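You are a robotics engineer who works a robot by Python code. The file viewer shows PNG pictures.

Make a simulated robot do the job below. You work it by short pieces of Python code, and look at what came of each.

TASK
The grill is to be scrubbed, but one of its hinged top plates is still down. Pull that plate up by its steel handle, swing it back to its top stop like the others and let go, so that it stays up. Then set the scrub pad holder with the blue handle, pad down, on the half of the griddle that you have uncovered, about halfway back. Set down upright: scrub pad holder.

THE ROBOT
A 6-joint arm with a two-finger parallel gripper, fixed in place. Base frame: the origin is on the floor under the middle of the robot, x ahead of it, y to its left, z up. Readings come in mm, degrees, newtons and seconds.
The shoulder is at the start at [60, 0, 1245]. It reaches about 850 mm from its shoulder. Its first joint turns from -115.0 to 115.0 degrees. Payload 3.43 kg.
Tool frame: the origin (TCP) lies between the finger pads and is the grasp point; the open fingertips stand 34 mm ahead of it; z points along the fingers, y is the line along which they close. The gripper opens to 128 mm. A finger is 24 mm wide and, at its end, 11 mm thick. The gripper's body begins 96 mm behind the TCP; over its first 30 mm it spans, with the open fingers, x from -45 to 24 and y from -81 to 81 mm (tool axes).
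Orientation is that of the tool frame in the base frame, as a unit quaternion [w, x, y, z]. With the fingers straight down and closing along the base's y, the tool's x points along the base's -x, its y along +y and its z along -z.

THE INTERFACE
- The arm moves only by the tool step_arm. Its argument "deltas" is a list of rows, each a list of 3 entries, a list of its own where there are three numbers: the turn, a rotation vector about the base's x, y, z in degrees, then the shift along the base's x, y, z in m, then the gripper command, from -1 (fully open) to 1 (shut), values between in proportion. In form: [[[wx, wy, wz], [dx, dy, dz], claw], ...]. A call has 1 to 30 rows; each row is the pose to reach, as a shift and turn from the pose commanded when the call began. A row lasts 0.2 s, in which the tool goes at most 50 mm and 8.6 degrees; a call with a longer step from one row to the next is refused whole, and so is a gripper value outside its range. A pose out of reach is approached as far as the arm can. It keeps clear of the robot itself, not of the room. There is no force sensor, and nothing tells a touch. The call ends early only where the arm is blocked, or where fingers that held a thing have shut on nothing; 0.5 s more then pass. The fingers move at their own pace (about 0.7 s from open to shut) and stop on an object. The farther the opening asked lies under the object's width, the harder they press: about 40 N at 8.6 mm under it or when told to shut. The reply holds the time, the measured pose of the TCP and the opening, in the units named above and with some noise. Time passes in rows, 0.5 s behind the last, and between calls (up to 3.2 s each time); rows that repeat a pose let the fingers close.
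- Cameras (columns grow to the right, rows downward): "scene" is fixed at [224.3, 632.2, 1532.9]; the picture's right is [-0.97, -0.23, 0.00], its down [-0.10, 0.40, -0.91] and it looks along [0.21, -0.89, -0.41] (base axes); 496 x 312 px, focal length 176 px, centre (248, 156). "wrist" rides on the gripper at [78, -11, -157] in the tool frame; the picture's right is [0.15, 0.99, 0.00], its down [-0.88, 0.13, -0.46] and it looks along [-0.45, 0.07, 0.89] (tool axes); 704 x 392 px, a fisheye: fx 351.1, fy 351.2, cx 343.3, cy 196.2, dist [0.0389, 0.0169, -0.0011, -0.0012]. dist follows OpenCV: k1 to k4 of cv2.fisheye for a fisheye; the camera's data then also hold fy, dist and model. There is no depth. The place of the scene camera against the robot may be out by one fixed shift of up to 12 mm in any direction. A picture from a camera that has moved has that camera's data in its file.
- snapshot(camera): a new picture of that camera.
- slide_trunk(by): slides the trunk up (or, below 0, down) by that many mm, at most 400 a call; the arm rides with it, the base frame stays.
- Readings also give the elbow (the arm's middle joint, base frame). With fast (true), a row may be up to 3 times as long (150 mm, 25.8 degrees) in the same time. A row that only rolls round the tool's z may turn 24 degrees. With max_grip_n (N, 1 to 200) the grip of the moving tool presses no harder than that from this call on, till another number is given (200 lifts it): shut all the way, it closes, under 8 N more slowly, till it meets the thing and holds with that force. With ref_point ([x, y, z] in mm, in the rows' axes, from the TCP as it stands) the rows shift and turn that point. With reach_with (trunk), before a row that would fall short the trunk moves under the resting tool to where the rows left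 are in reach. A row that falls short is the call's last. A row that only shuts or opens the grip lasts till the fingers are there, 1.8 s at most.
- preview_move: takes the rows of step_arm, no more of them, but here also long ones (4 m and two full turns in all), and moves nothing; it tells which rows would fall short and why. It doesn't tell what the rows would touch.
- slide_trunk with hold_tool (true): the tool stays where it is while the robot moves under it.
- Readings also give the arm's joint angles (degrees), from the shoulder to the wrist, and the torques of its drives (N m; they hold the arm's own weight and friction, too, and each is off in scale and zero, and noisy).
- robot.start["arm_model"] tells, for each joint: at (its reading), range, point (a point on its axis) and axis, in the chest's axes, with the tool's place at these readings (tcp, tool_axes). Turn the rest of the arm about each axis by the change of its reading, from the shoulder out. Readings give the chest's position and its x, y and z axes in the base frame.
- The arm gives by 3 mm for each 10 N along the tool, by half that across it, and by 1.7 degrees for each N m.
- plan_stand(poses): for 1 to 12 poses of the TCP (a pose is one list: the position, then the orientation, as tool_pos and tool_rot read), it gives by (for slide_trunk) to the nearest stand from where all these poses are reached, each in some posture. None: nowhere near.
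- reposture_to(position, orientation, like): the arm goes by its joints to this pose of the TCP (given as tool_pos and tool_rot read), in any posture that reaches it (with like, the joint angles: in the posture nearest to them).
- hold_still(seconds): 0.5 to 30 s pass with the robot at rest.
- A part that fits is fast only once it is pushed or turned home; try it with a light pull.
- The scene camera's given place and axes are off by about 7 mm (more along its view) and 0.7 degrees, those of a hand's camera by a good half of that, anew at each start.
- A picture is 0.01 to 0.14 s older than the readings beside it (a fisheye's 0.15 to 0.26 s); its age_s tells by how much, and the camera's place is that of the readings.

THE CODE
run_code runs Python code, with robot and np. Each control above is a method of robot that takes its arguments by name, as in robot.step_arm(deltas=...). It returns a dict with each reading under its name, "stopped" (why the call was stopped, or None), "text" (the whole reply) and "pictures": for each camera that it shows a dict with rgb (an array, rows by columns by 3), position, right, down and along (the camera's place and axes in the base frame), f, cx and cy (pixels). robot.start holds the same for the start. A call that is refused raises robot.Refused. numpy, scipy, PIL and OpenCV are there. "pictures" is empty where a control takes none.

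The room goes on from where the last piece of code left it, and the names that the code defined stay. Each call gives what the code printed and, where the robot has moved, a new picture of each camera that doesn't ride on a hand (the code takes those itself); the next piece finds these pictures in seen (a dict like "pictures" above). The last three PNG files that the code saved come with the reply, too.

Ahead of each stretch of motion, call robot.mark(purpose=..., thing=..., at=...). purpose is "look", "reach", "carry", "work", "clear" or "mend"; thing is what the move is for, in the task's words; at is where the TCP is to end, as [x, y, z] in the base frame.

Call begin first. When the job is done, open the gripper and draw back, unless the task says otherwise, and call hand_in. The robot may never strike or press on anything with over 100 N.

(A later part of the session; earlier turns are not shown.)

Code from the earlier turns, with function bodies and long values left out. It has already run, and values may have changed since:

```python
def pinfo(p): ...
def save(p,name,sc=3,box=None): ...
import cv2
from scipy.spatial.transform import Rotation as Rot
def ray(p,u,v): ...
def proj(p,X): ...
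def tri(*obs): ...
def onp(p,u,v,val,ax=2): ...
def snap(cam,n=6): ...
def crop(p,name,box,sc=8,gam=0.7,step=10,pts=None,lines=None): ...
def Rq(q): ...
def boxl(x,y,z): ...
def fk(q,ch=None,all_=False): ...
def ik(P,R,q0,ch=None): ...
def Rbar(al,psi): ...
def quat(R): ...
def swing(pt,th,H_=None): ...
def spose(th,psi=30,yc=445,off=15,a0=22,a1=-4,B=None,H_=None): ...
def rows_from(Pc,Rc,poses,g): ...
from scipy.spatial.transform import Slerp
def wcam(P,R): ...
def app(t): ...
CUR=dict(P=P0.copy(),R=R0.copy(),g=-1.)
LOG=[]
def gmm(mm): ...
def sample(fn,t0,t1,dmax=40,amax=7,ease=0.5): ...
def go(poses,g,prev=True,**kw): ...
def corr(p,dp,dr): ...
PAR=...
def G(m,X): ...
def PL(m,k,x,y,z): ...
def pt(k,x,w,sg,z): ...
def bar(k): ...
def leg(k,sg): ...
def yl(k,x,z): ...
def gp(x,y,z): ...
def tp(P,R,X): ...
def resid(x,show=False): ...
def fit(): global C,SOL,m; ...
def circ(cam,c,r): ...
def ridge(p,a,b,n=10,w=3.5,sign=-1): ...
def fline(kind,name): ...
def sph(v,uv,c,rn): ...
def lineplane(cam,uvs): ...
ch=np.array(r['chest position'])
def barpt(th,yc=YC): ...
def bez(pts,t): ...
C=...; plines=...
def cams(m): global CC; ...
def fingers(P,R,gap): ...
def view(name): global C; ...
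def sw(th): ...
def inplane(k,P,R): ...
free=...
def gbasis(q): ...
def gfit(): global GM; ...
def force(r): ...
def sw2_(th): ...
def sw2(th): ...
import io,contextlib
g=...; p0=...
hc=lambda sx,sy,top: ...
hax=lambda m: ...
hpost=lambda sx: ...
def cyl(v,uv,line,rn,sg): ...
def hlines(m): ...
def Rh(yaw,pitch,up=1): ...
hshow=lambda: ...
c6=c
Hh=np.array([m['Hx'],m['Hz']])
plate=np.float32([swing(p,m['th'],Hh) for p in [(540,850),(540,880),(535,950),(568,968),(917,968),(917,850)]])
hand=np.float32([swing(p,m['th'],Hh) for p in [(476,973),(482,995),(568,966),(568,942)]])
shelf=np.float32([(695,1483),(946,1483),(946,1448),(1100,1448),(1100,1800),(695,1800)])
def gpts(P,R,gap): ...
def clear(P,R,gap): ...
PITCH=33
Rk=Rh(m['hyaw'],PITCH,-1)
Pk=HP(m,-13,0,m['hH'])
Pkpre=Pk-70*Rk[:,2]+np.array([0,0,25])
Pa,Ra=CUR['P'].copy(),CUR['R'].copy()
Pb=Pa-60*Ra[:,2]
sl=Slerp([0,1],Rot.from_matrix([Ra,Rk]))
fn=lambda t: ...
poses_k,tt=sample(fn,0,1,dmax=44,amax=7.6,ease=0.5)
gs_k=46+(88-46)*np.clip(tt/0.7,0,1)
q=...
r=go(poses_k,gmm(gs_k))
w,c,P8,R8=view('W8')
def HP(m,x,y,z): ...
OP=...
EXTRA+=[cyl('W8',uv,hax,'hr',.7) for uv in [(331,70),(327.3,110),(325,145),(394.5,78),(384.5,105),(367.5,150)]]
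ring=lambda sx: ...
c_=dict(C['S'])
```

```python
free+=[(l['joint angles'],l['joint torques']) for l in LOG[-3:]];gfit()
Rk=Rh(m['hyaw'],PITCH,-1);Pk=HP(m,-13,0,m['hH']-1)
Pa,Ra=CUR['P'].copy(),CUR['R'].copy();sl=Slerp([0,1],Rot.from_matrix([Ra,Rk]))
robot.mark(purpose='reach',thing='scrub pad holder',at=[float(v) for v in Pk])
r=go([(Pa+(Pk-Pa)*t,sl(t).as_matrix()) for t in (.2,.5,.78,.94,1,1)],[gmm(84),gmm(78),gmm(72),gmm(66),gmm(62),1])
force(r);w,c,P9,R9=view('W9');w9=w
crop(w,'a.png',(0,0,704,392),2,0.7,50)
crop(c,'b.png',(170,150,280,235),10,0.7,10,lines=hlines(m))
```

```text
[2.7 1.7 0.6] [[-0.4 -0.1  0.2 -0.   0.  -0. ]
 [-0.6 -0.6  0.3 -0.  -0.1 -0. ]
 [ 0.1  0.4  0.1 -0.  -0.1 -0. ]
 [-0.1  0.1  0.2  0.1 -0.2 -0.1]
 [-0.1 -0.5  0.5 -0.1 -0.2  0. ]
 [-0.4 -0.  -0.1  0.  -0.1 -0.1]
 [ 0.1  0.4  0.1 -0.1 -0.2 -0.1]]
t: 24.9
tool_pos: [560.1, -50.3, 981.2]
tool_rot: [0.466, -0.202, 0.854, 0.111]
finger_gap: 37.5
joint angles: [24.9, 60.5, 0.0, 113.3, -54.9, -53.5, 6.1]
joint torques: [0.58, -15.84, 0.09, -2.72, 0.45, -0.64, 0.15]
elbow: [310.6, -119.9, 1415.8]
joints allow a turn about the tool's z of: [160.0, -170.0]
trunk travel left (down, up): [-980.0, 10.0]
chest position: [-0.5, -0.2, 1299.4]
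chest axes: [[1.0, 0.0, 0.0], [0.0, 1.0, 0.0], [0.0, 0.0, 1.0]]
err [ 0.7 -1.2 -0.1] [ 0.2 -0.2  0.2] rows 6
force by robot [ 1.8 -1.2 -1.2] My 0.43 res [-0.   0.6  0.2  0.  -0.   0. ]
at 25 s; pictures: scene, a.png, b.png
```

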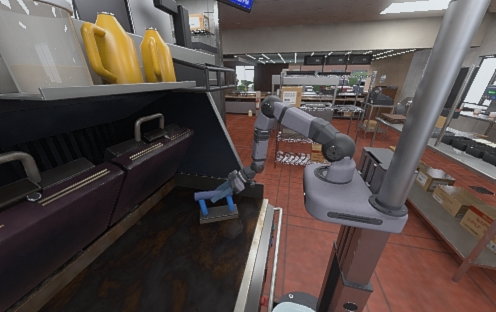

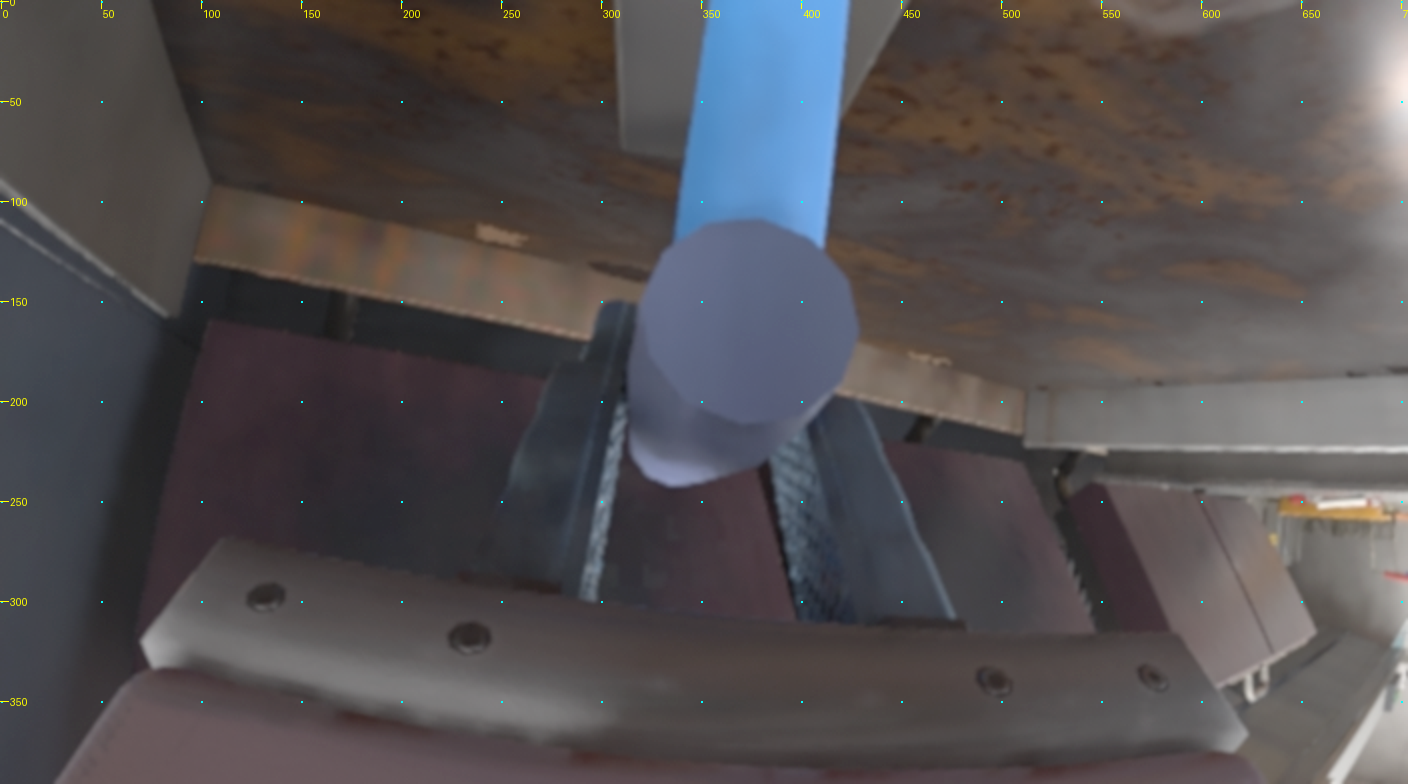

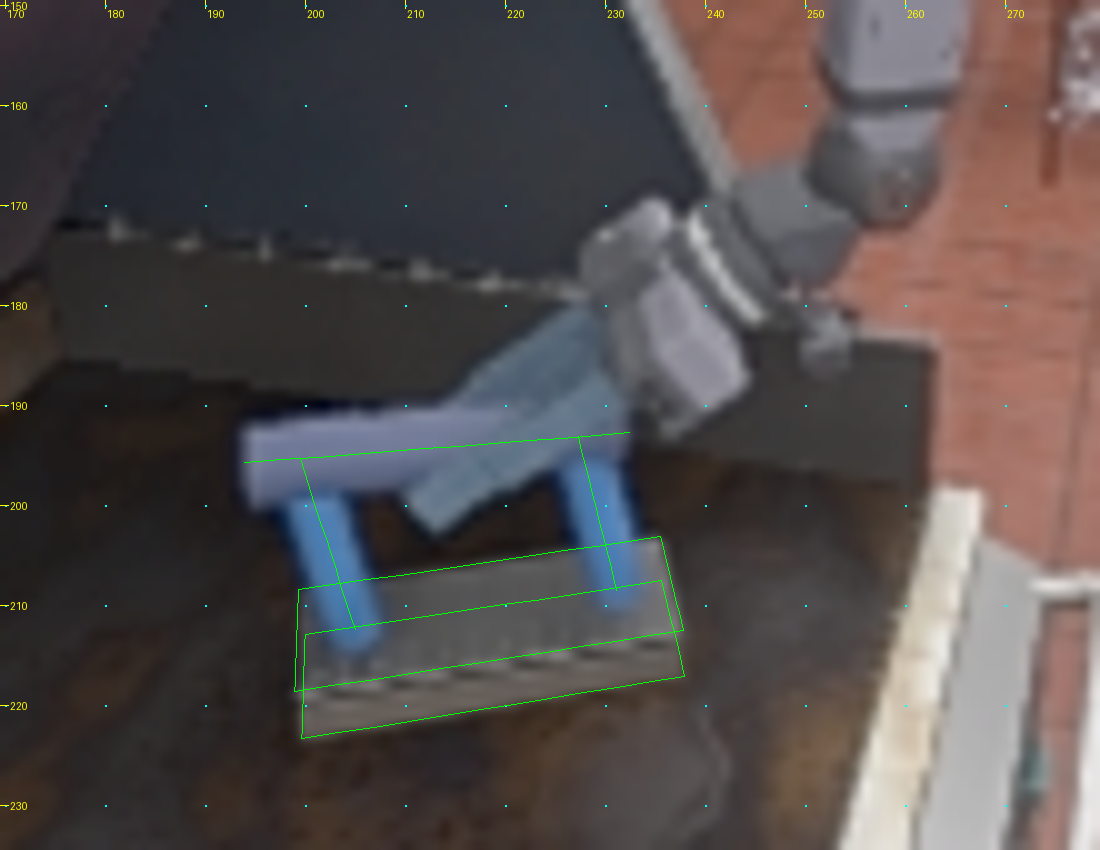

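```python
YAW=37.5;Rt=Rh(YAW,PITCH,-1);Pt=np.array([660.,470,Pk[2]])
Pa,Ra=CUR['P'].copy(),CUR['R'].copy();sl=Slerp([0,1],Rot.from_matrix([Ra,Rt]));Pe=Pt+[0,0,12]
fn=lambda t:(bez([Pa,Pa+[0,0,55],Pa+[0,20,65],Pt+[-10,-40,60],Pt+[0,0,50],Pe],t),sl(t**3*(10-15*t+6*t*t)).as_matrix())
tt=np.linspace(0,1,27)[1:];poses=[fn(t) for t in tt]
q=np.array(r['joint angles']);pp=Pa
for P,R in poses:
    q,e=ik(P,R,q,ch);print(P,q,round(e,1),round(np.linalg.norm(P-pp)),clear(P,R,38)[0]);pp=P
robot.mark(purpose='carry',thing='scrub pad holder',at=[float(v) for v in Pt])
r2=go(poses,1)
def held(P,R): return [(np.array(l)-P9)@R9@R.T+P for l in hlines(m)]
if r2:
    r=r2;force(r);w,c,P10,R10=view('W10')
    crop(w,'a.png',(0,0,704,392),2,0.7,50)
    crop(c,'b.png',(60,200,260,312),7,0.7,10,lines=held(P10,R10))
```

```text
[559.5 -48.5 991.2] [ 24.7  58.4   0.  114.8 -55.  -52.9   6.6] 0.0 10 255
[559.8 -46.2 999.9] [ 24.4  56.8   0.  115.8 -55.1 -52.5   7.2] 0.0 9 250
[ 560.6  -41.  1007.4] [ 23.6  55.3   0.  116.9 -54.6 -52.2   7.7] 0.0 9 245
[ 562.   -32.4 1013.9] [ 22.2  53.9   0.  117.8 -53.6 -51.9   7.9] 0.0 11 240
[ 564.2  -19.9 1019.5] [ 20.2  52.8   0.  118.7 -51.9 -51.5   7.9] 0.0 14 234
[ 567.2   -3.4 1024.1] [ 17.5  51.8   0.  119.5 -49.6 -51.1   7.9] 0.0 17 229
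[ 570.9   17.2 1028. ] [ 14.2  51.    0.  120.1 -46.6 -50.6   7.7] 0.0 21 223
[ 575.5   41.7 1031.1] [ 10.2  50.5   0.  120.2 -43.1 -49.9   7.6] 0.0 25 217
[ 580.7   69.5 1033.5] [  5.7  50.2   0.  119.8 -39.2 -49.    7.5] 0.0 28 210
[ 586.5  100.4 1035.2] [  0.8  50.1   0.  118.7 -35.1 -47.6   7.6] 0.0 31 203
[ 592.9  133.6 1036.4] [ -4.3  50.5   0.  116.9 -31.  -45.9   7.7] 0.0 34 196
[ 599.6  168.4 1037. ] [ -9.3  51.2   0.  114.2 -27.  -43.6   7.9] 0.0 36 189
[ 606.6  204.2 1037.1] [-14.   52.3   0.  110.6 -23.2 -41.    7.9] 0.0 36 182
[ 613.6  240.2 1036.7] [-18.4  53.8   0.  106.3 -19.8 -37.9   7.9] 0.0 37 176
[ 620.5  275.5 1035.8] [-22.4  55.7   0.  101.3 -16.6 -34.6   7.7] 0.0 36 169
[ 627.3  309.4 1034.5] [-25.8  57.9   0.   95.7 -13.9 -31.    7.3] 0.0 35 164
[ 633.6  341.2 1032.7] [-28.7  60.5   0.   89.6 -11.4 -27.5   6.7] 0.0 32 158
[ 639.4  370.2 1030.5] [-31.2  63.3   0.   83.4  -9.1 -23.9   6. ] 0.0 30 154
[ 644.6  396.  1027.8] [-33.2  66.2   0.   77.1  -7.  -20.4   5. ] 0.0 26 150
[ 649.1  418.  1024.6] [-34.8  69.2   0.   70.9  -5.  -17.2   3.8] 0.0 23 148
[ 652.8  436.  1020.9] [-36.1  72.2   0.   65.1  -2.9 -14.3   2.4] 0.0 19 146
[ 655.7  450.  1016.6] [-37.   74.9   0.   60.   -0.8 -11.9   0.7] 0.0 15 146
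[ 657.8  459.9 1011.8] [-37.6  77.4   0.   55.6   1.3 -10.   -1.1] 0.0 11 147
[ 659.1  466.1 1006.3] [-38.   79.5   0.   52.3   3.1  -8.8  -2.7] 0.0 8 148
[ 659.8  469.2 1000.2] [-38.2  81.2   0.   49.9   4.2  -8.1  -3.8] 0.0 7 151
[660.  470.  993.3] [-38.3  82.7   0.   48.3   4.6  -8.   -4.1] 0.0 7 155
t: 31.0
tool_pos: [660.3, 470.1, 993.6]
tool_rot: [0.451, -0.281, 0.833, 0.151]
finger_gap: 37.5
joint angles: [-38.4, 82.8, 0.0, 47.9, 7.5, -7.5, -6.9]
joint torques: [0.1, -23.89, -0.01, -9.28, 0.04, -1.91, -0.03]
elbow: [296.9, 190.0, 1300.2]
joints allow a turn about the tool's z of: [180.0, -170.0]
trunk travel left (down, up): [-980.0, 10.0]
chest position: [-0.0, 0.2, 1299.4]
chest axes: [[1.0, 0.0, -0.0005], [0.0, 1.0, -0.0003], [0.0005, 0.0003, 1.0]]
err [0.3 0.1 0.3] [-0.2  0.1 -0.3] rows 26
force by robot [1.5 1.1 2.8] My 0.09 res [-0.   0.1  0.7 -0.  -0.1  0.1]
at 31 s; pictures: scene, a.png, b.png
```

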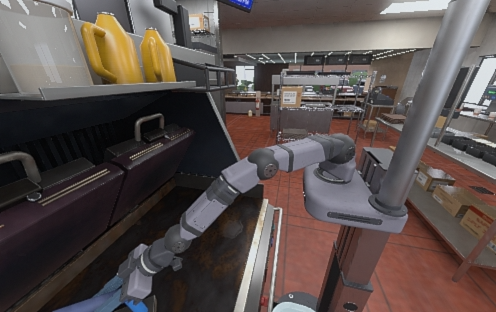

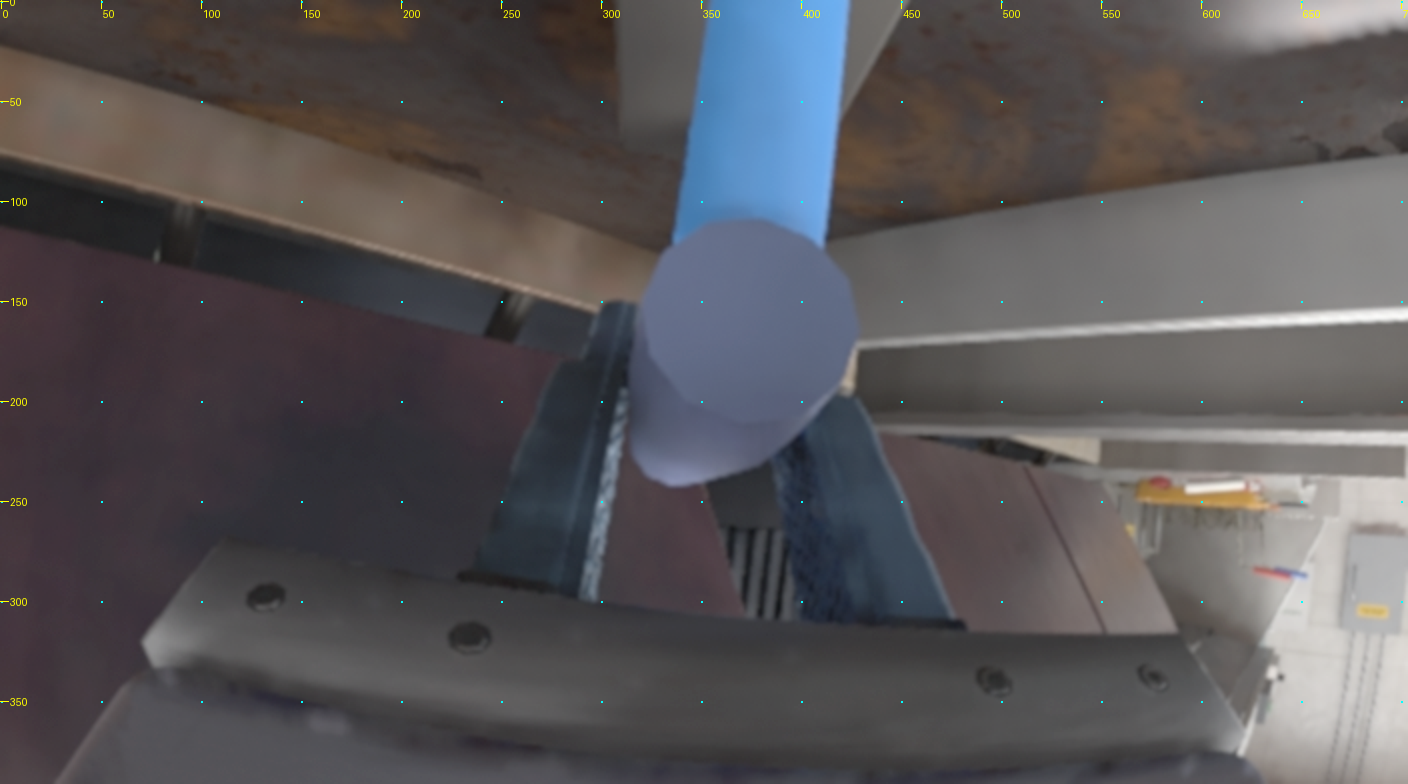

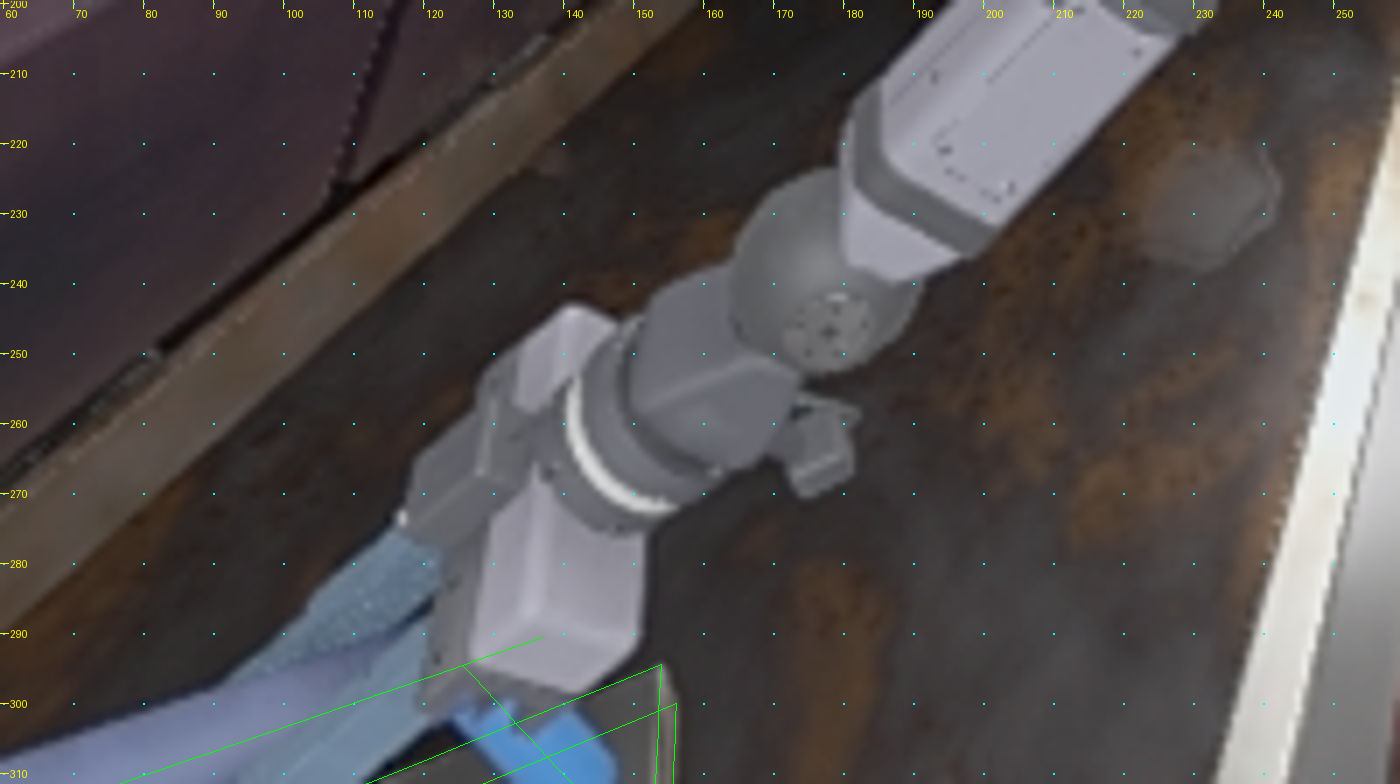

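```python
Pa=CUR['P'].copy();Pd=Pt+[0,0,-1.5]
robot.mark(purpose='carry',thing='scrub pad holder',at=[float(v) for v in Pd])
r=go([(Pa+(Pd-Pa)*t,Rt) for t in (.45,.8,1)],1);force(r)
w,c,P11,R11=view('W11')
print([onp(w,*a,843) for a in [(0,23),(200,85),(320,121),(450,115),(600,90),(700,78)]])
Pa=CUR['P'].copy();f=np.array([np.cos(np.radians(YAW)),np.sin(np.radians(YAW)),0])
Pout=Pa-175*f+[0,0,135];Rout=Rh(YAW,PITCH,-1)
fn=lambda t:(bez([Pa,Pa-60*Rt[:,2]+[0,0,20],Pout],t),Rt)
poses_o,tt=sample(fn,0,1,dmax=40,ease=.8)
q=np.array(r['joint angles'])
for P,R in poses_o:
    q,e=ik(P,R,q,ch);print(P,q,round(e,1),clear(P,R,80))
```

```text
t: 32.0
tool_pos: [660.8, 469.8, 981.8]
tool_rot: [0.453, -0.282, 0.832, 0.151]
finger_gap: 37.5
joint angles: [-38.4, 85.4, 0.0, 45.2, 8.1, -7.8, -7.6]
joint torques: [0.27, -21.26, 0.07, -7.89, 0.07, -1.34, 0.04]
elbow: [293.5, 187.7, 1288.6]
joints allow a turn about the tool's z of: [180.0, -170.0]
trunk travel left (down, up): [-980.0, 10.0]
chest position: [-0.4, -0.1, 1299.5]
chest axes: [[1.0, 0.0, -0.0001], [0.0, 1.0, -0.0001], [0.0001, 0.0001, 1.0]]
err [ 0.8 -0.2  2. ] [-0.2 -0.2 -0.2] rows 3
force by robot [ 4.8  3.4 -2.3] My 0.17 res [-0.   0.1  0.5 -0.  -0.1  0. ]
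[array([930.4, 213.8, 843. ]), array([943.6, 456.1, 843. ]), array([926.5, 631.1, 843. ]), array([751.9, 695.9, 843. ]), array([575.5, 691.3, 843. ]), array([482.3, 691.1, 843. ])]
[652.7 464.4 989.1] [-38.3  81.1   0.   52.8   3.4 -10.9  -3. ] 0.0 [163, 266, 365, 961]
[ 637.7  452.9 1006.4] [-38.3  74.2   0.   64.2   2.5 -15.4  -2. ] 0.0 [166, 263, 357, 978]
[ 617.1  437.1 1028.2] [-38.3  66.4   0.   76.5   2.1 -20.   -1.5] 0.0 [171, 264, 350, 1000]
[ 593.2  418.7 1051.4] [-38.4  58.8   0.   88.2   1.9 -24.   -1.2] 0.0 [178, 270, 339, 1023]
[ 568.8  400.  1073.8] [-38.5  51.7   0.   98.5   1.8 -27.1  -1. ] 0.0 [186, 281, 330, 1045]
[ 546.7  383.1 1093.2] [-38.5  45.5   0.  106.8   1.8 -29.4  -1. ] 0.0 [197, 293, 324, 1065]
[ 529.9  370.1 1107.5] [-38.6  41.    0.  112.7   1.8 -30.7  -0.9] 0.0 [207, 300, 323, 1079]
[ 521.2  363.5 1114.8] [-38.6  38.6   0.  115.6   1.8 -31.3  -0.9] 0.0 [210, 302, 322, 1086]
at 32 s; pictures: scene
```

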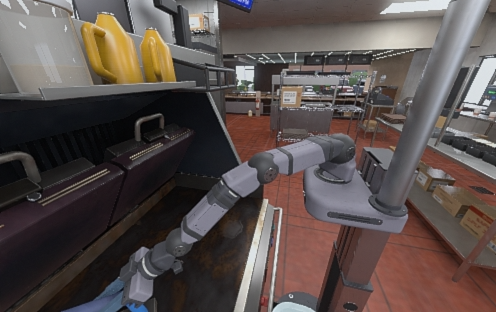

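```python
robot.mark(purpose='clear',thing='scrub pad holder',at=[float(v) for v in Pout])
r=go([(Pa,Rt)]+poses_o,gmm(80))
w,c,P12,R12=view('W12')
crop(w,'a.png',(0,0,704,392),2,0.7,50,lines=held(P11,R11))
crop(c,'b.png',(0,90,300,312),5,0.7,20,lines=held(P11,R11)+plines('th'))
print('plate flow',(cv2.calcOpticalFlowPyrLK(g(c6),g(c),p0,None,winSize=(13,13))[0]-p0).reshape(-1,2))
print('base centre',(HP(m,0,0,0)-P9)@R9@R11.T+P11)
```

```text
t: 35.1
tool_pos: [521.1, 364.4, 1112.5]
tool_rot: [0.453, -0.281, 0.832, 0.151]
finger_gap: 80.1
joint angles: [-39.0, 39.1, 0.0, 115.2, 2.9, -31.5, -1.7]
joint torques: [0.23, -14.5, -0.11, -5.06, -0.07, -1.21, 0.05]
elbow: [229.4, 133.8, 1506.5]
joints allow a turn about the tool's z of: [170.0, -170.0]
trunk travel left (down, up): [-980.0, 10.0]
chest position: [-0.4, -0.2, 1299.4]
chest axes: [[1.0, 0.0, -0.0001], [0.0, 1.0, 0.0], [0.0001, 0.0, 1.0]]
err [-0.1  0.9 -2.3] [-0.1 -0.2 -0.3] rows 9
plate flow [[191.  -35.3]
 [170.3  -8. ]
 [ -0.1   0. ]]
base centre [657.6 468.2 844. ]
at 35 s; pictures: scene, a.png, b.png
```

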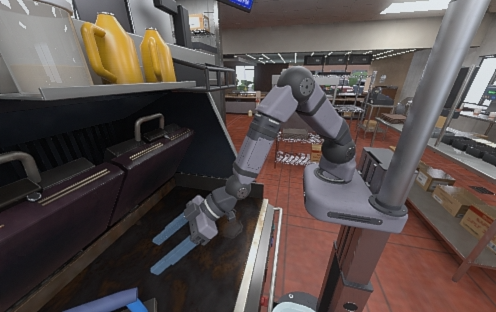

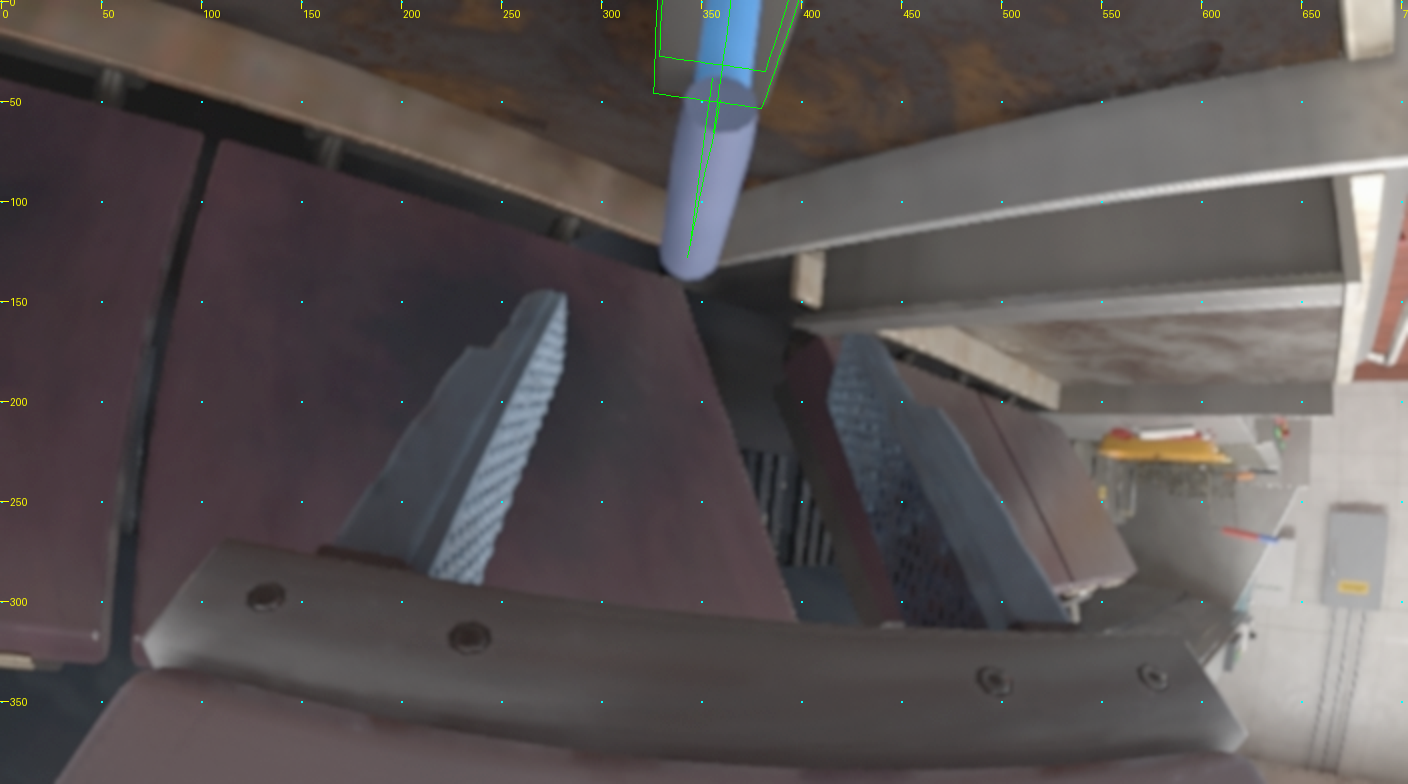

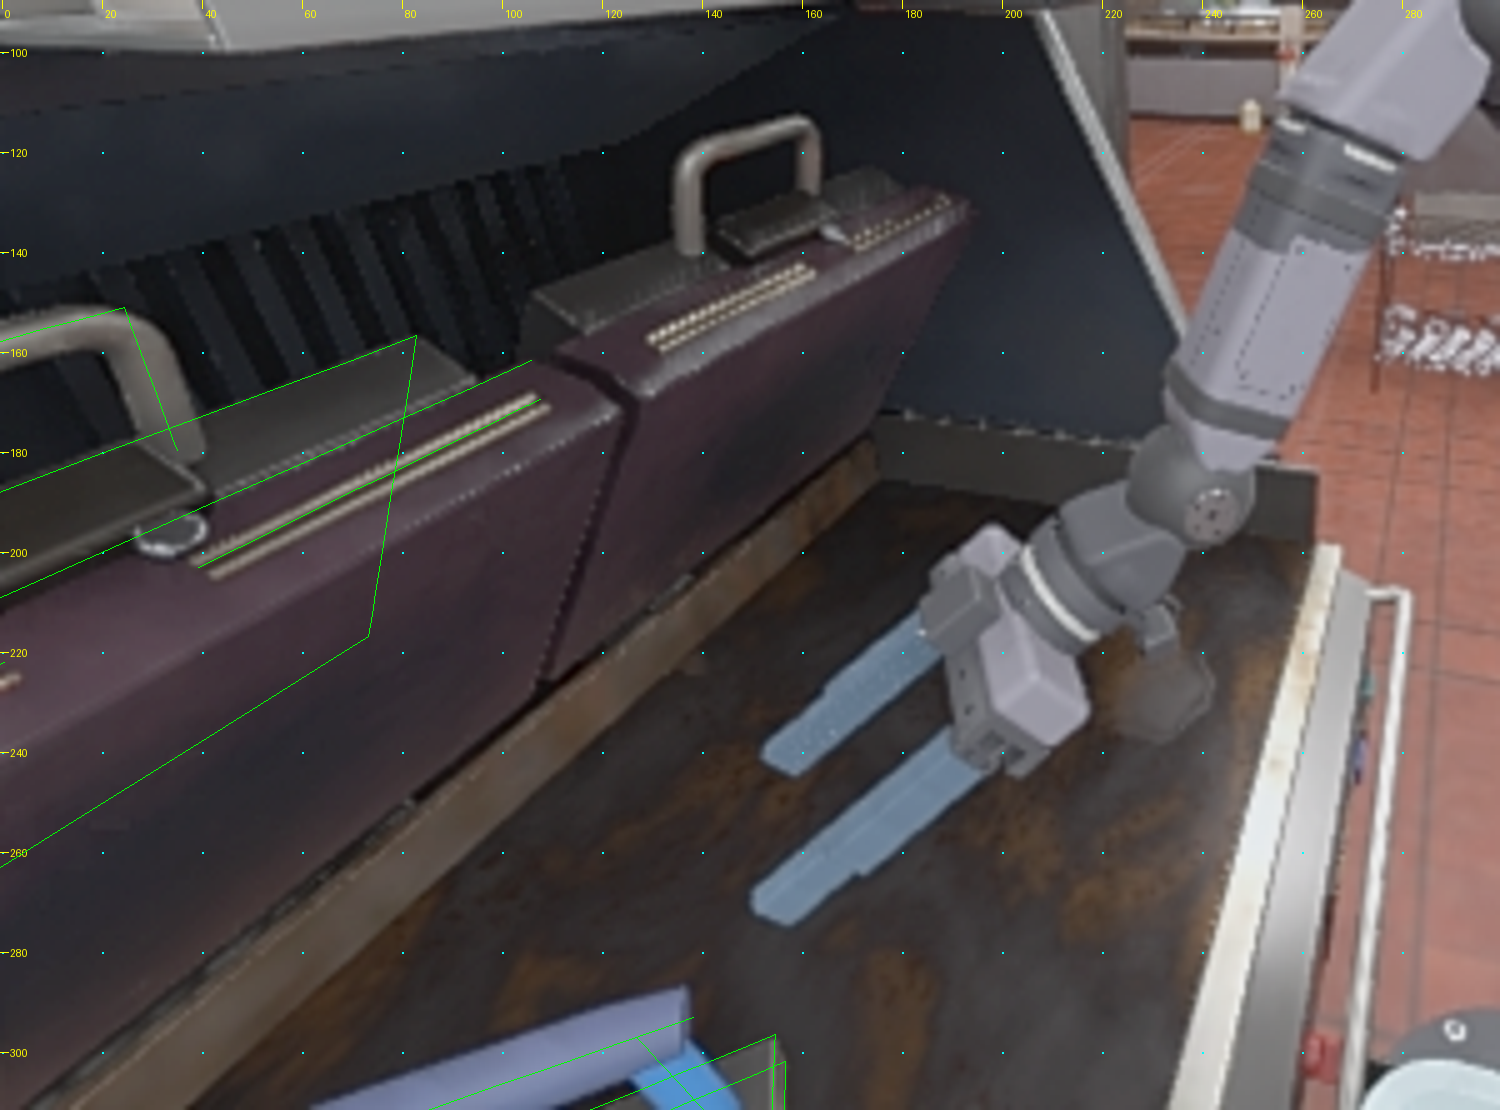

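Request:
hand_in()

```text
Handed in.
```

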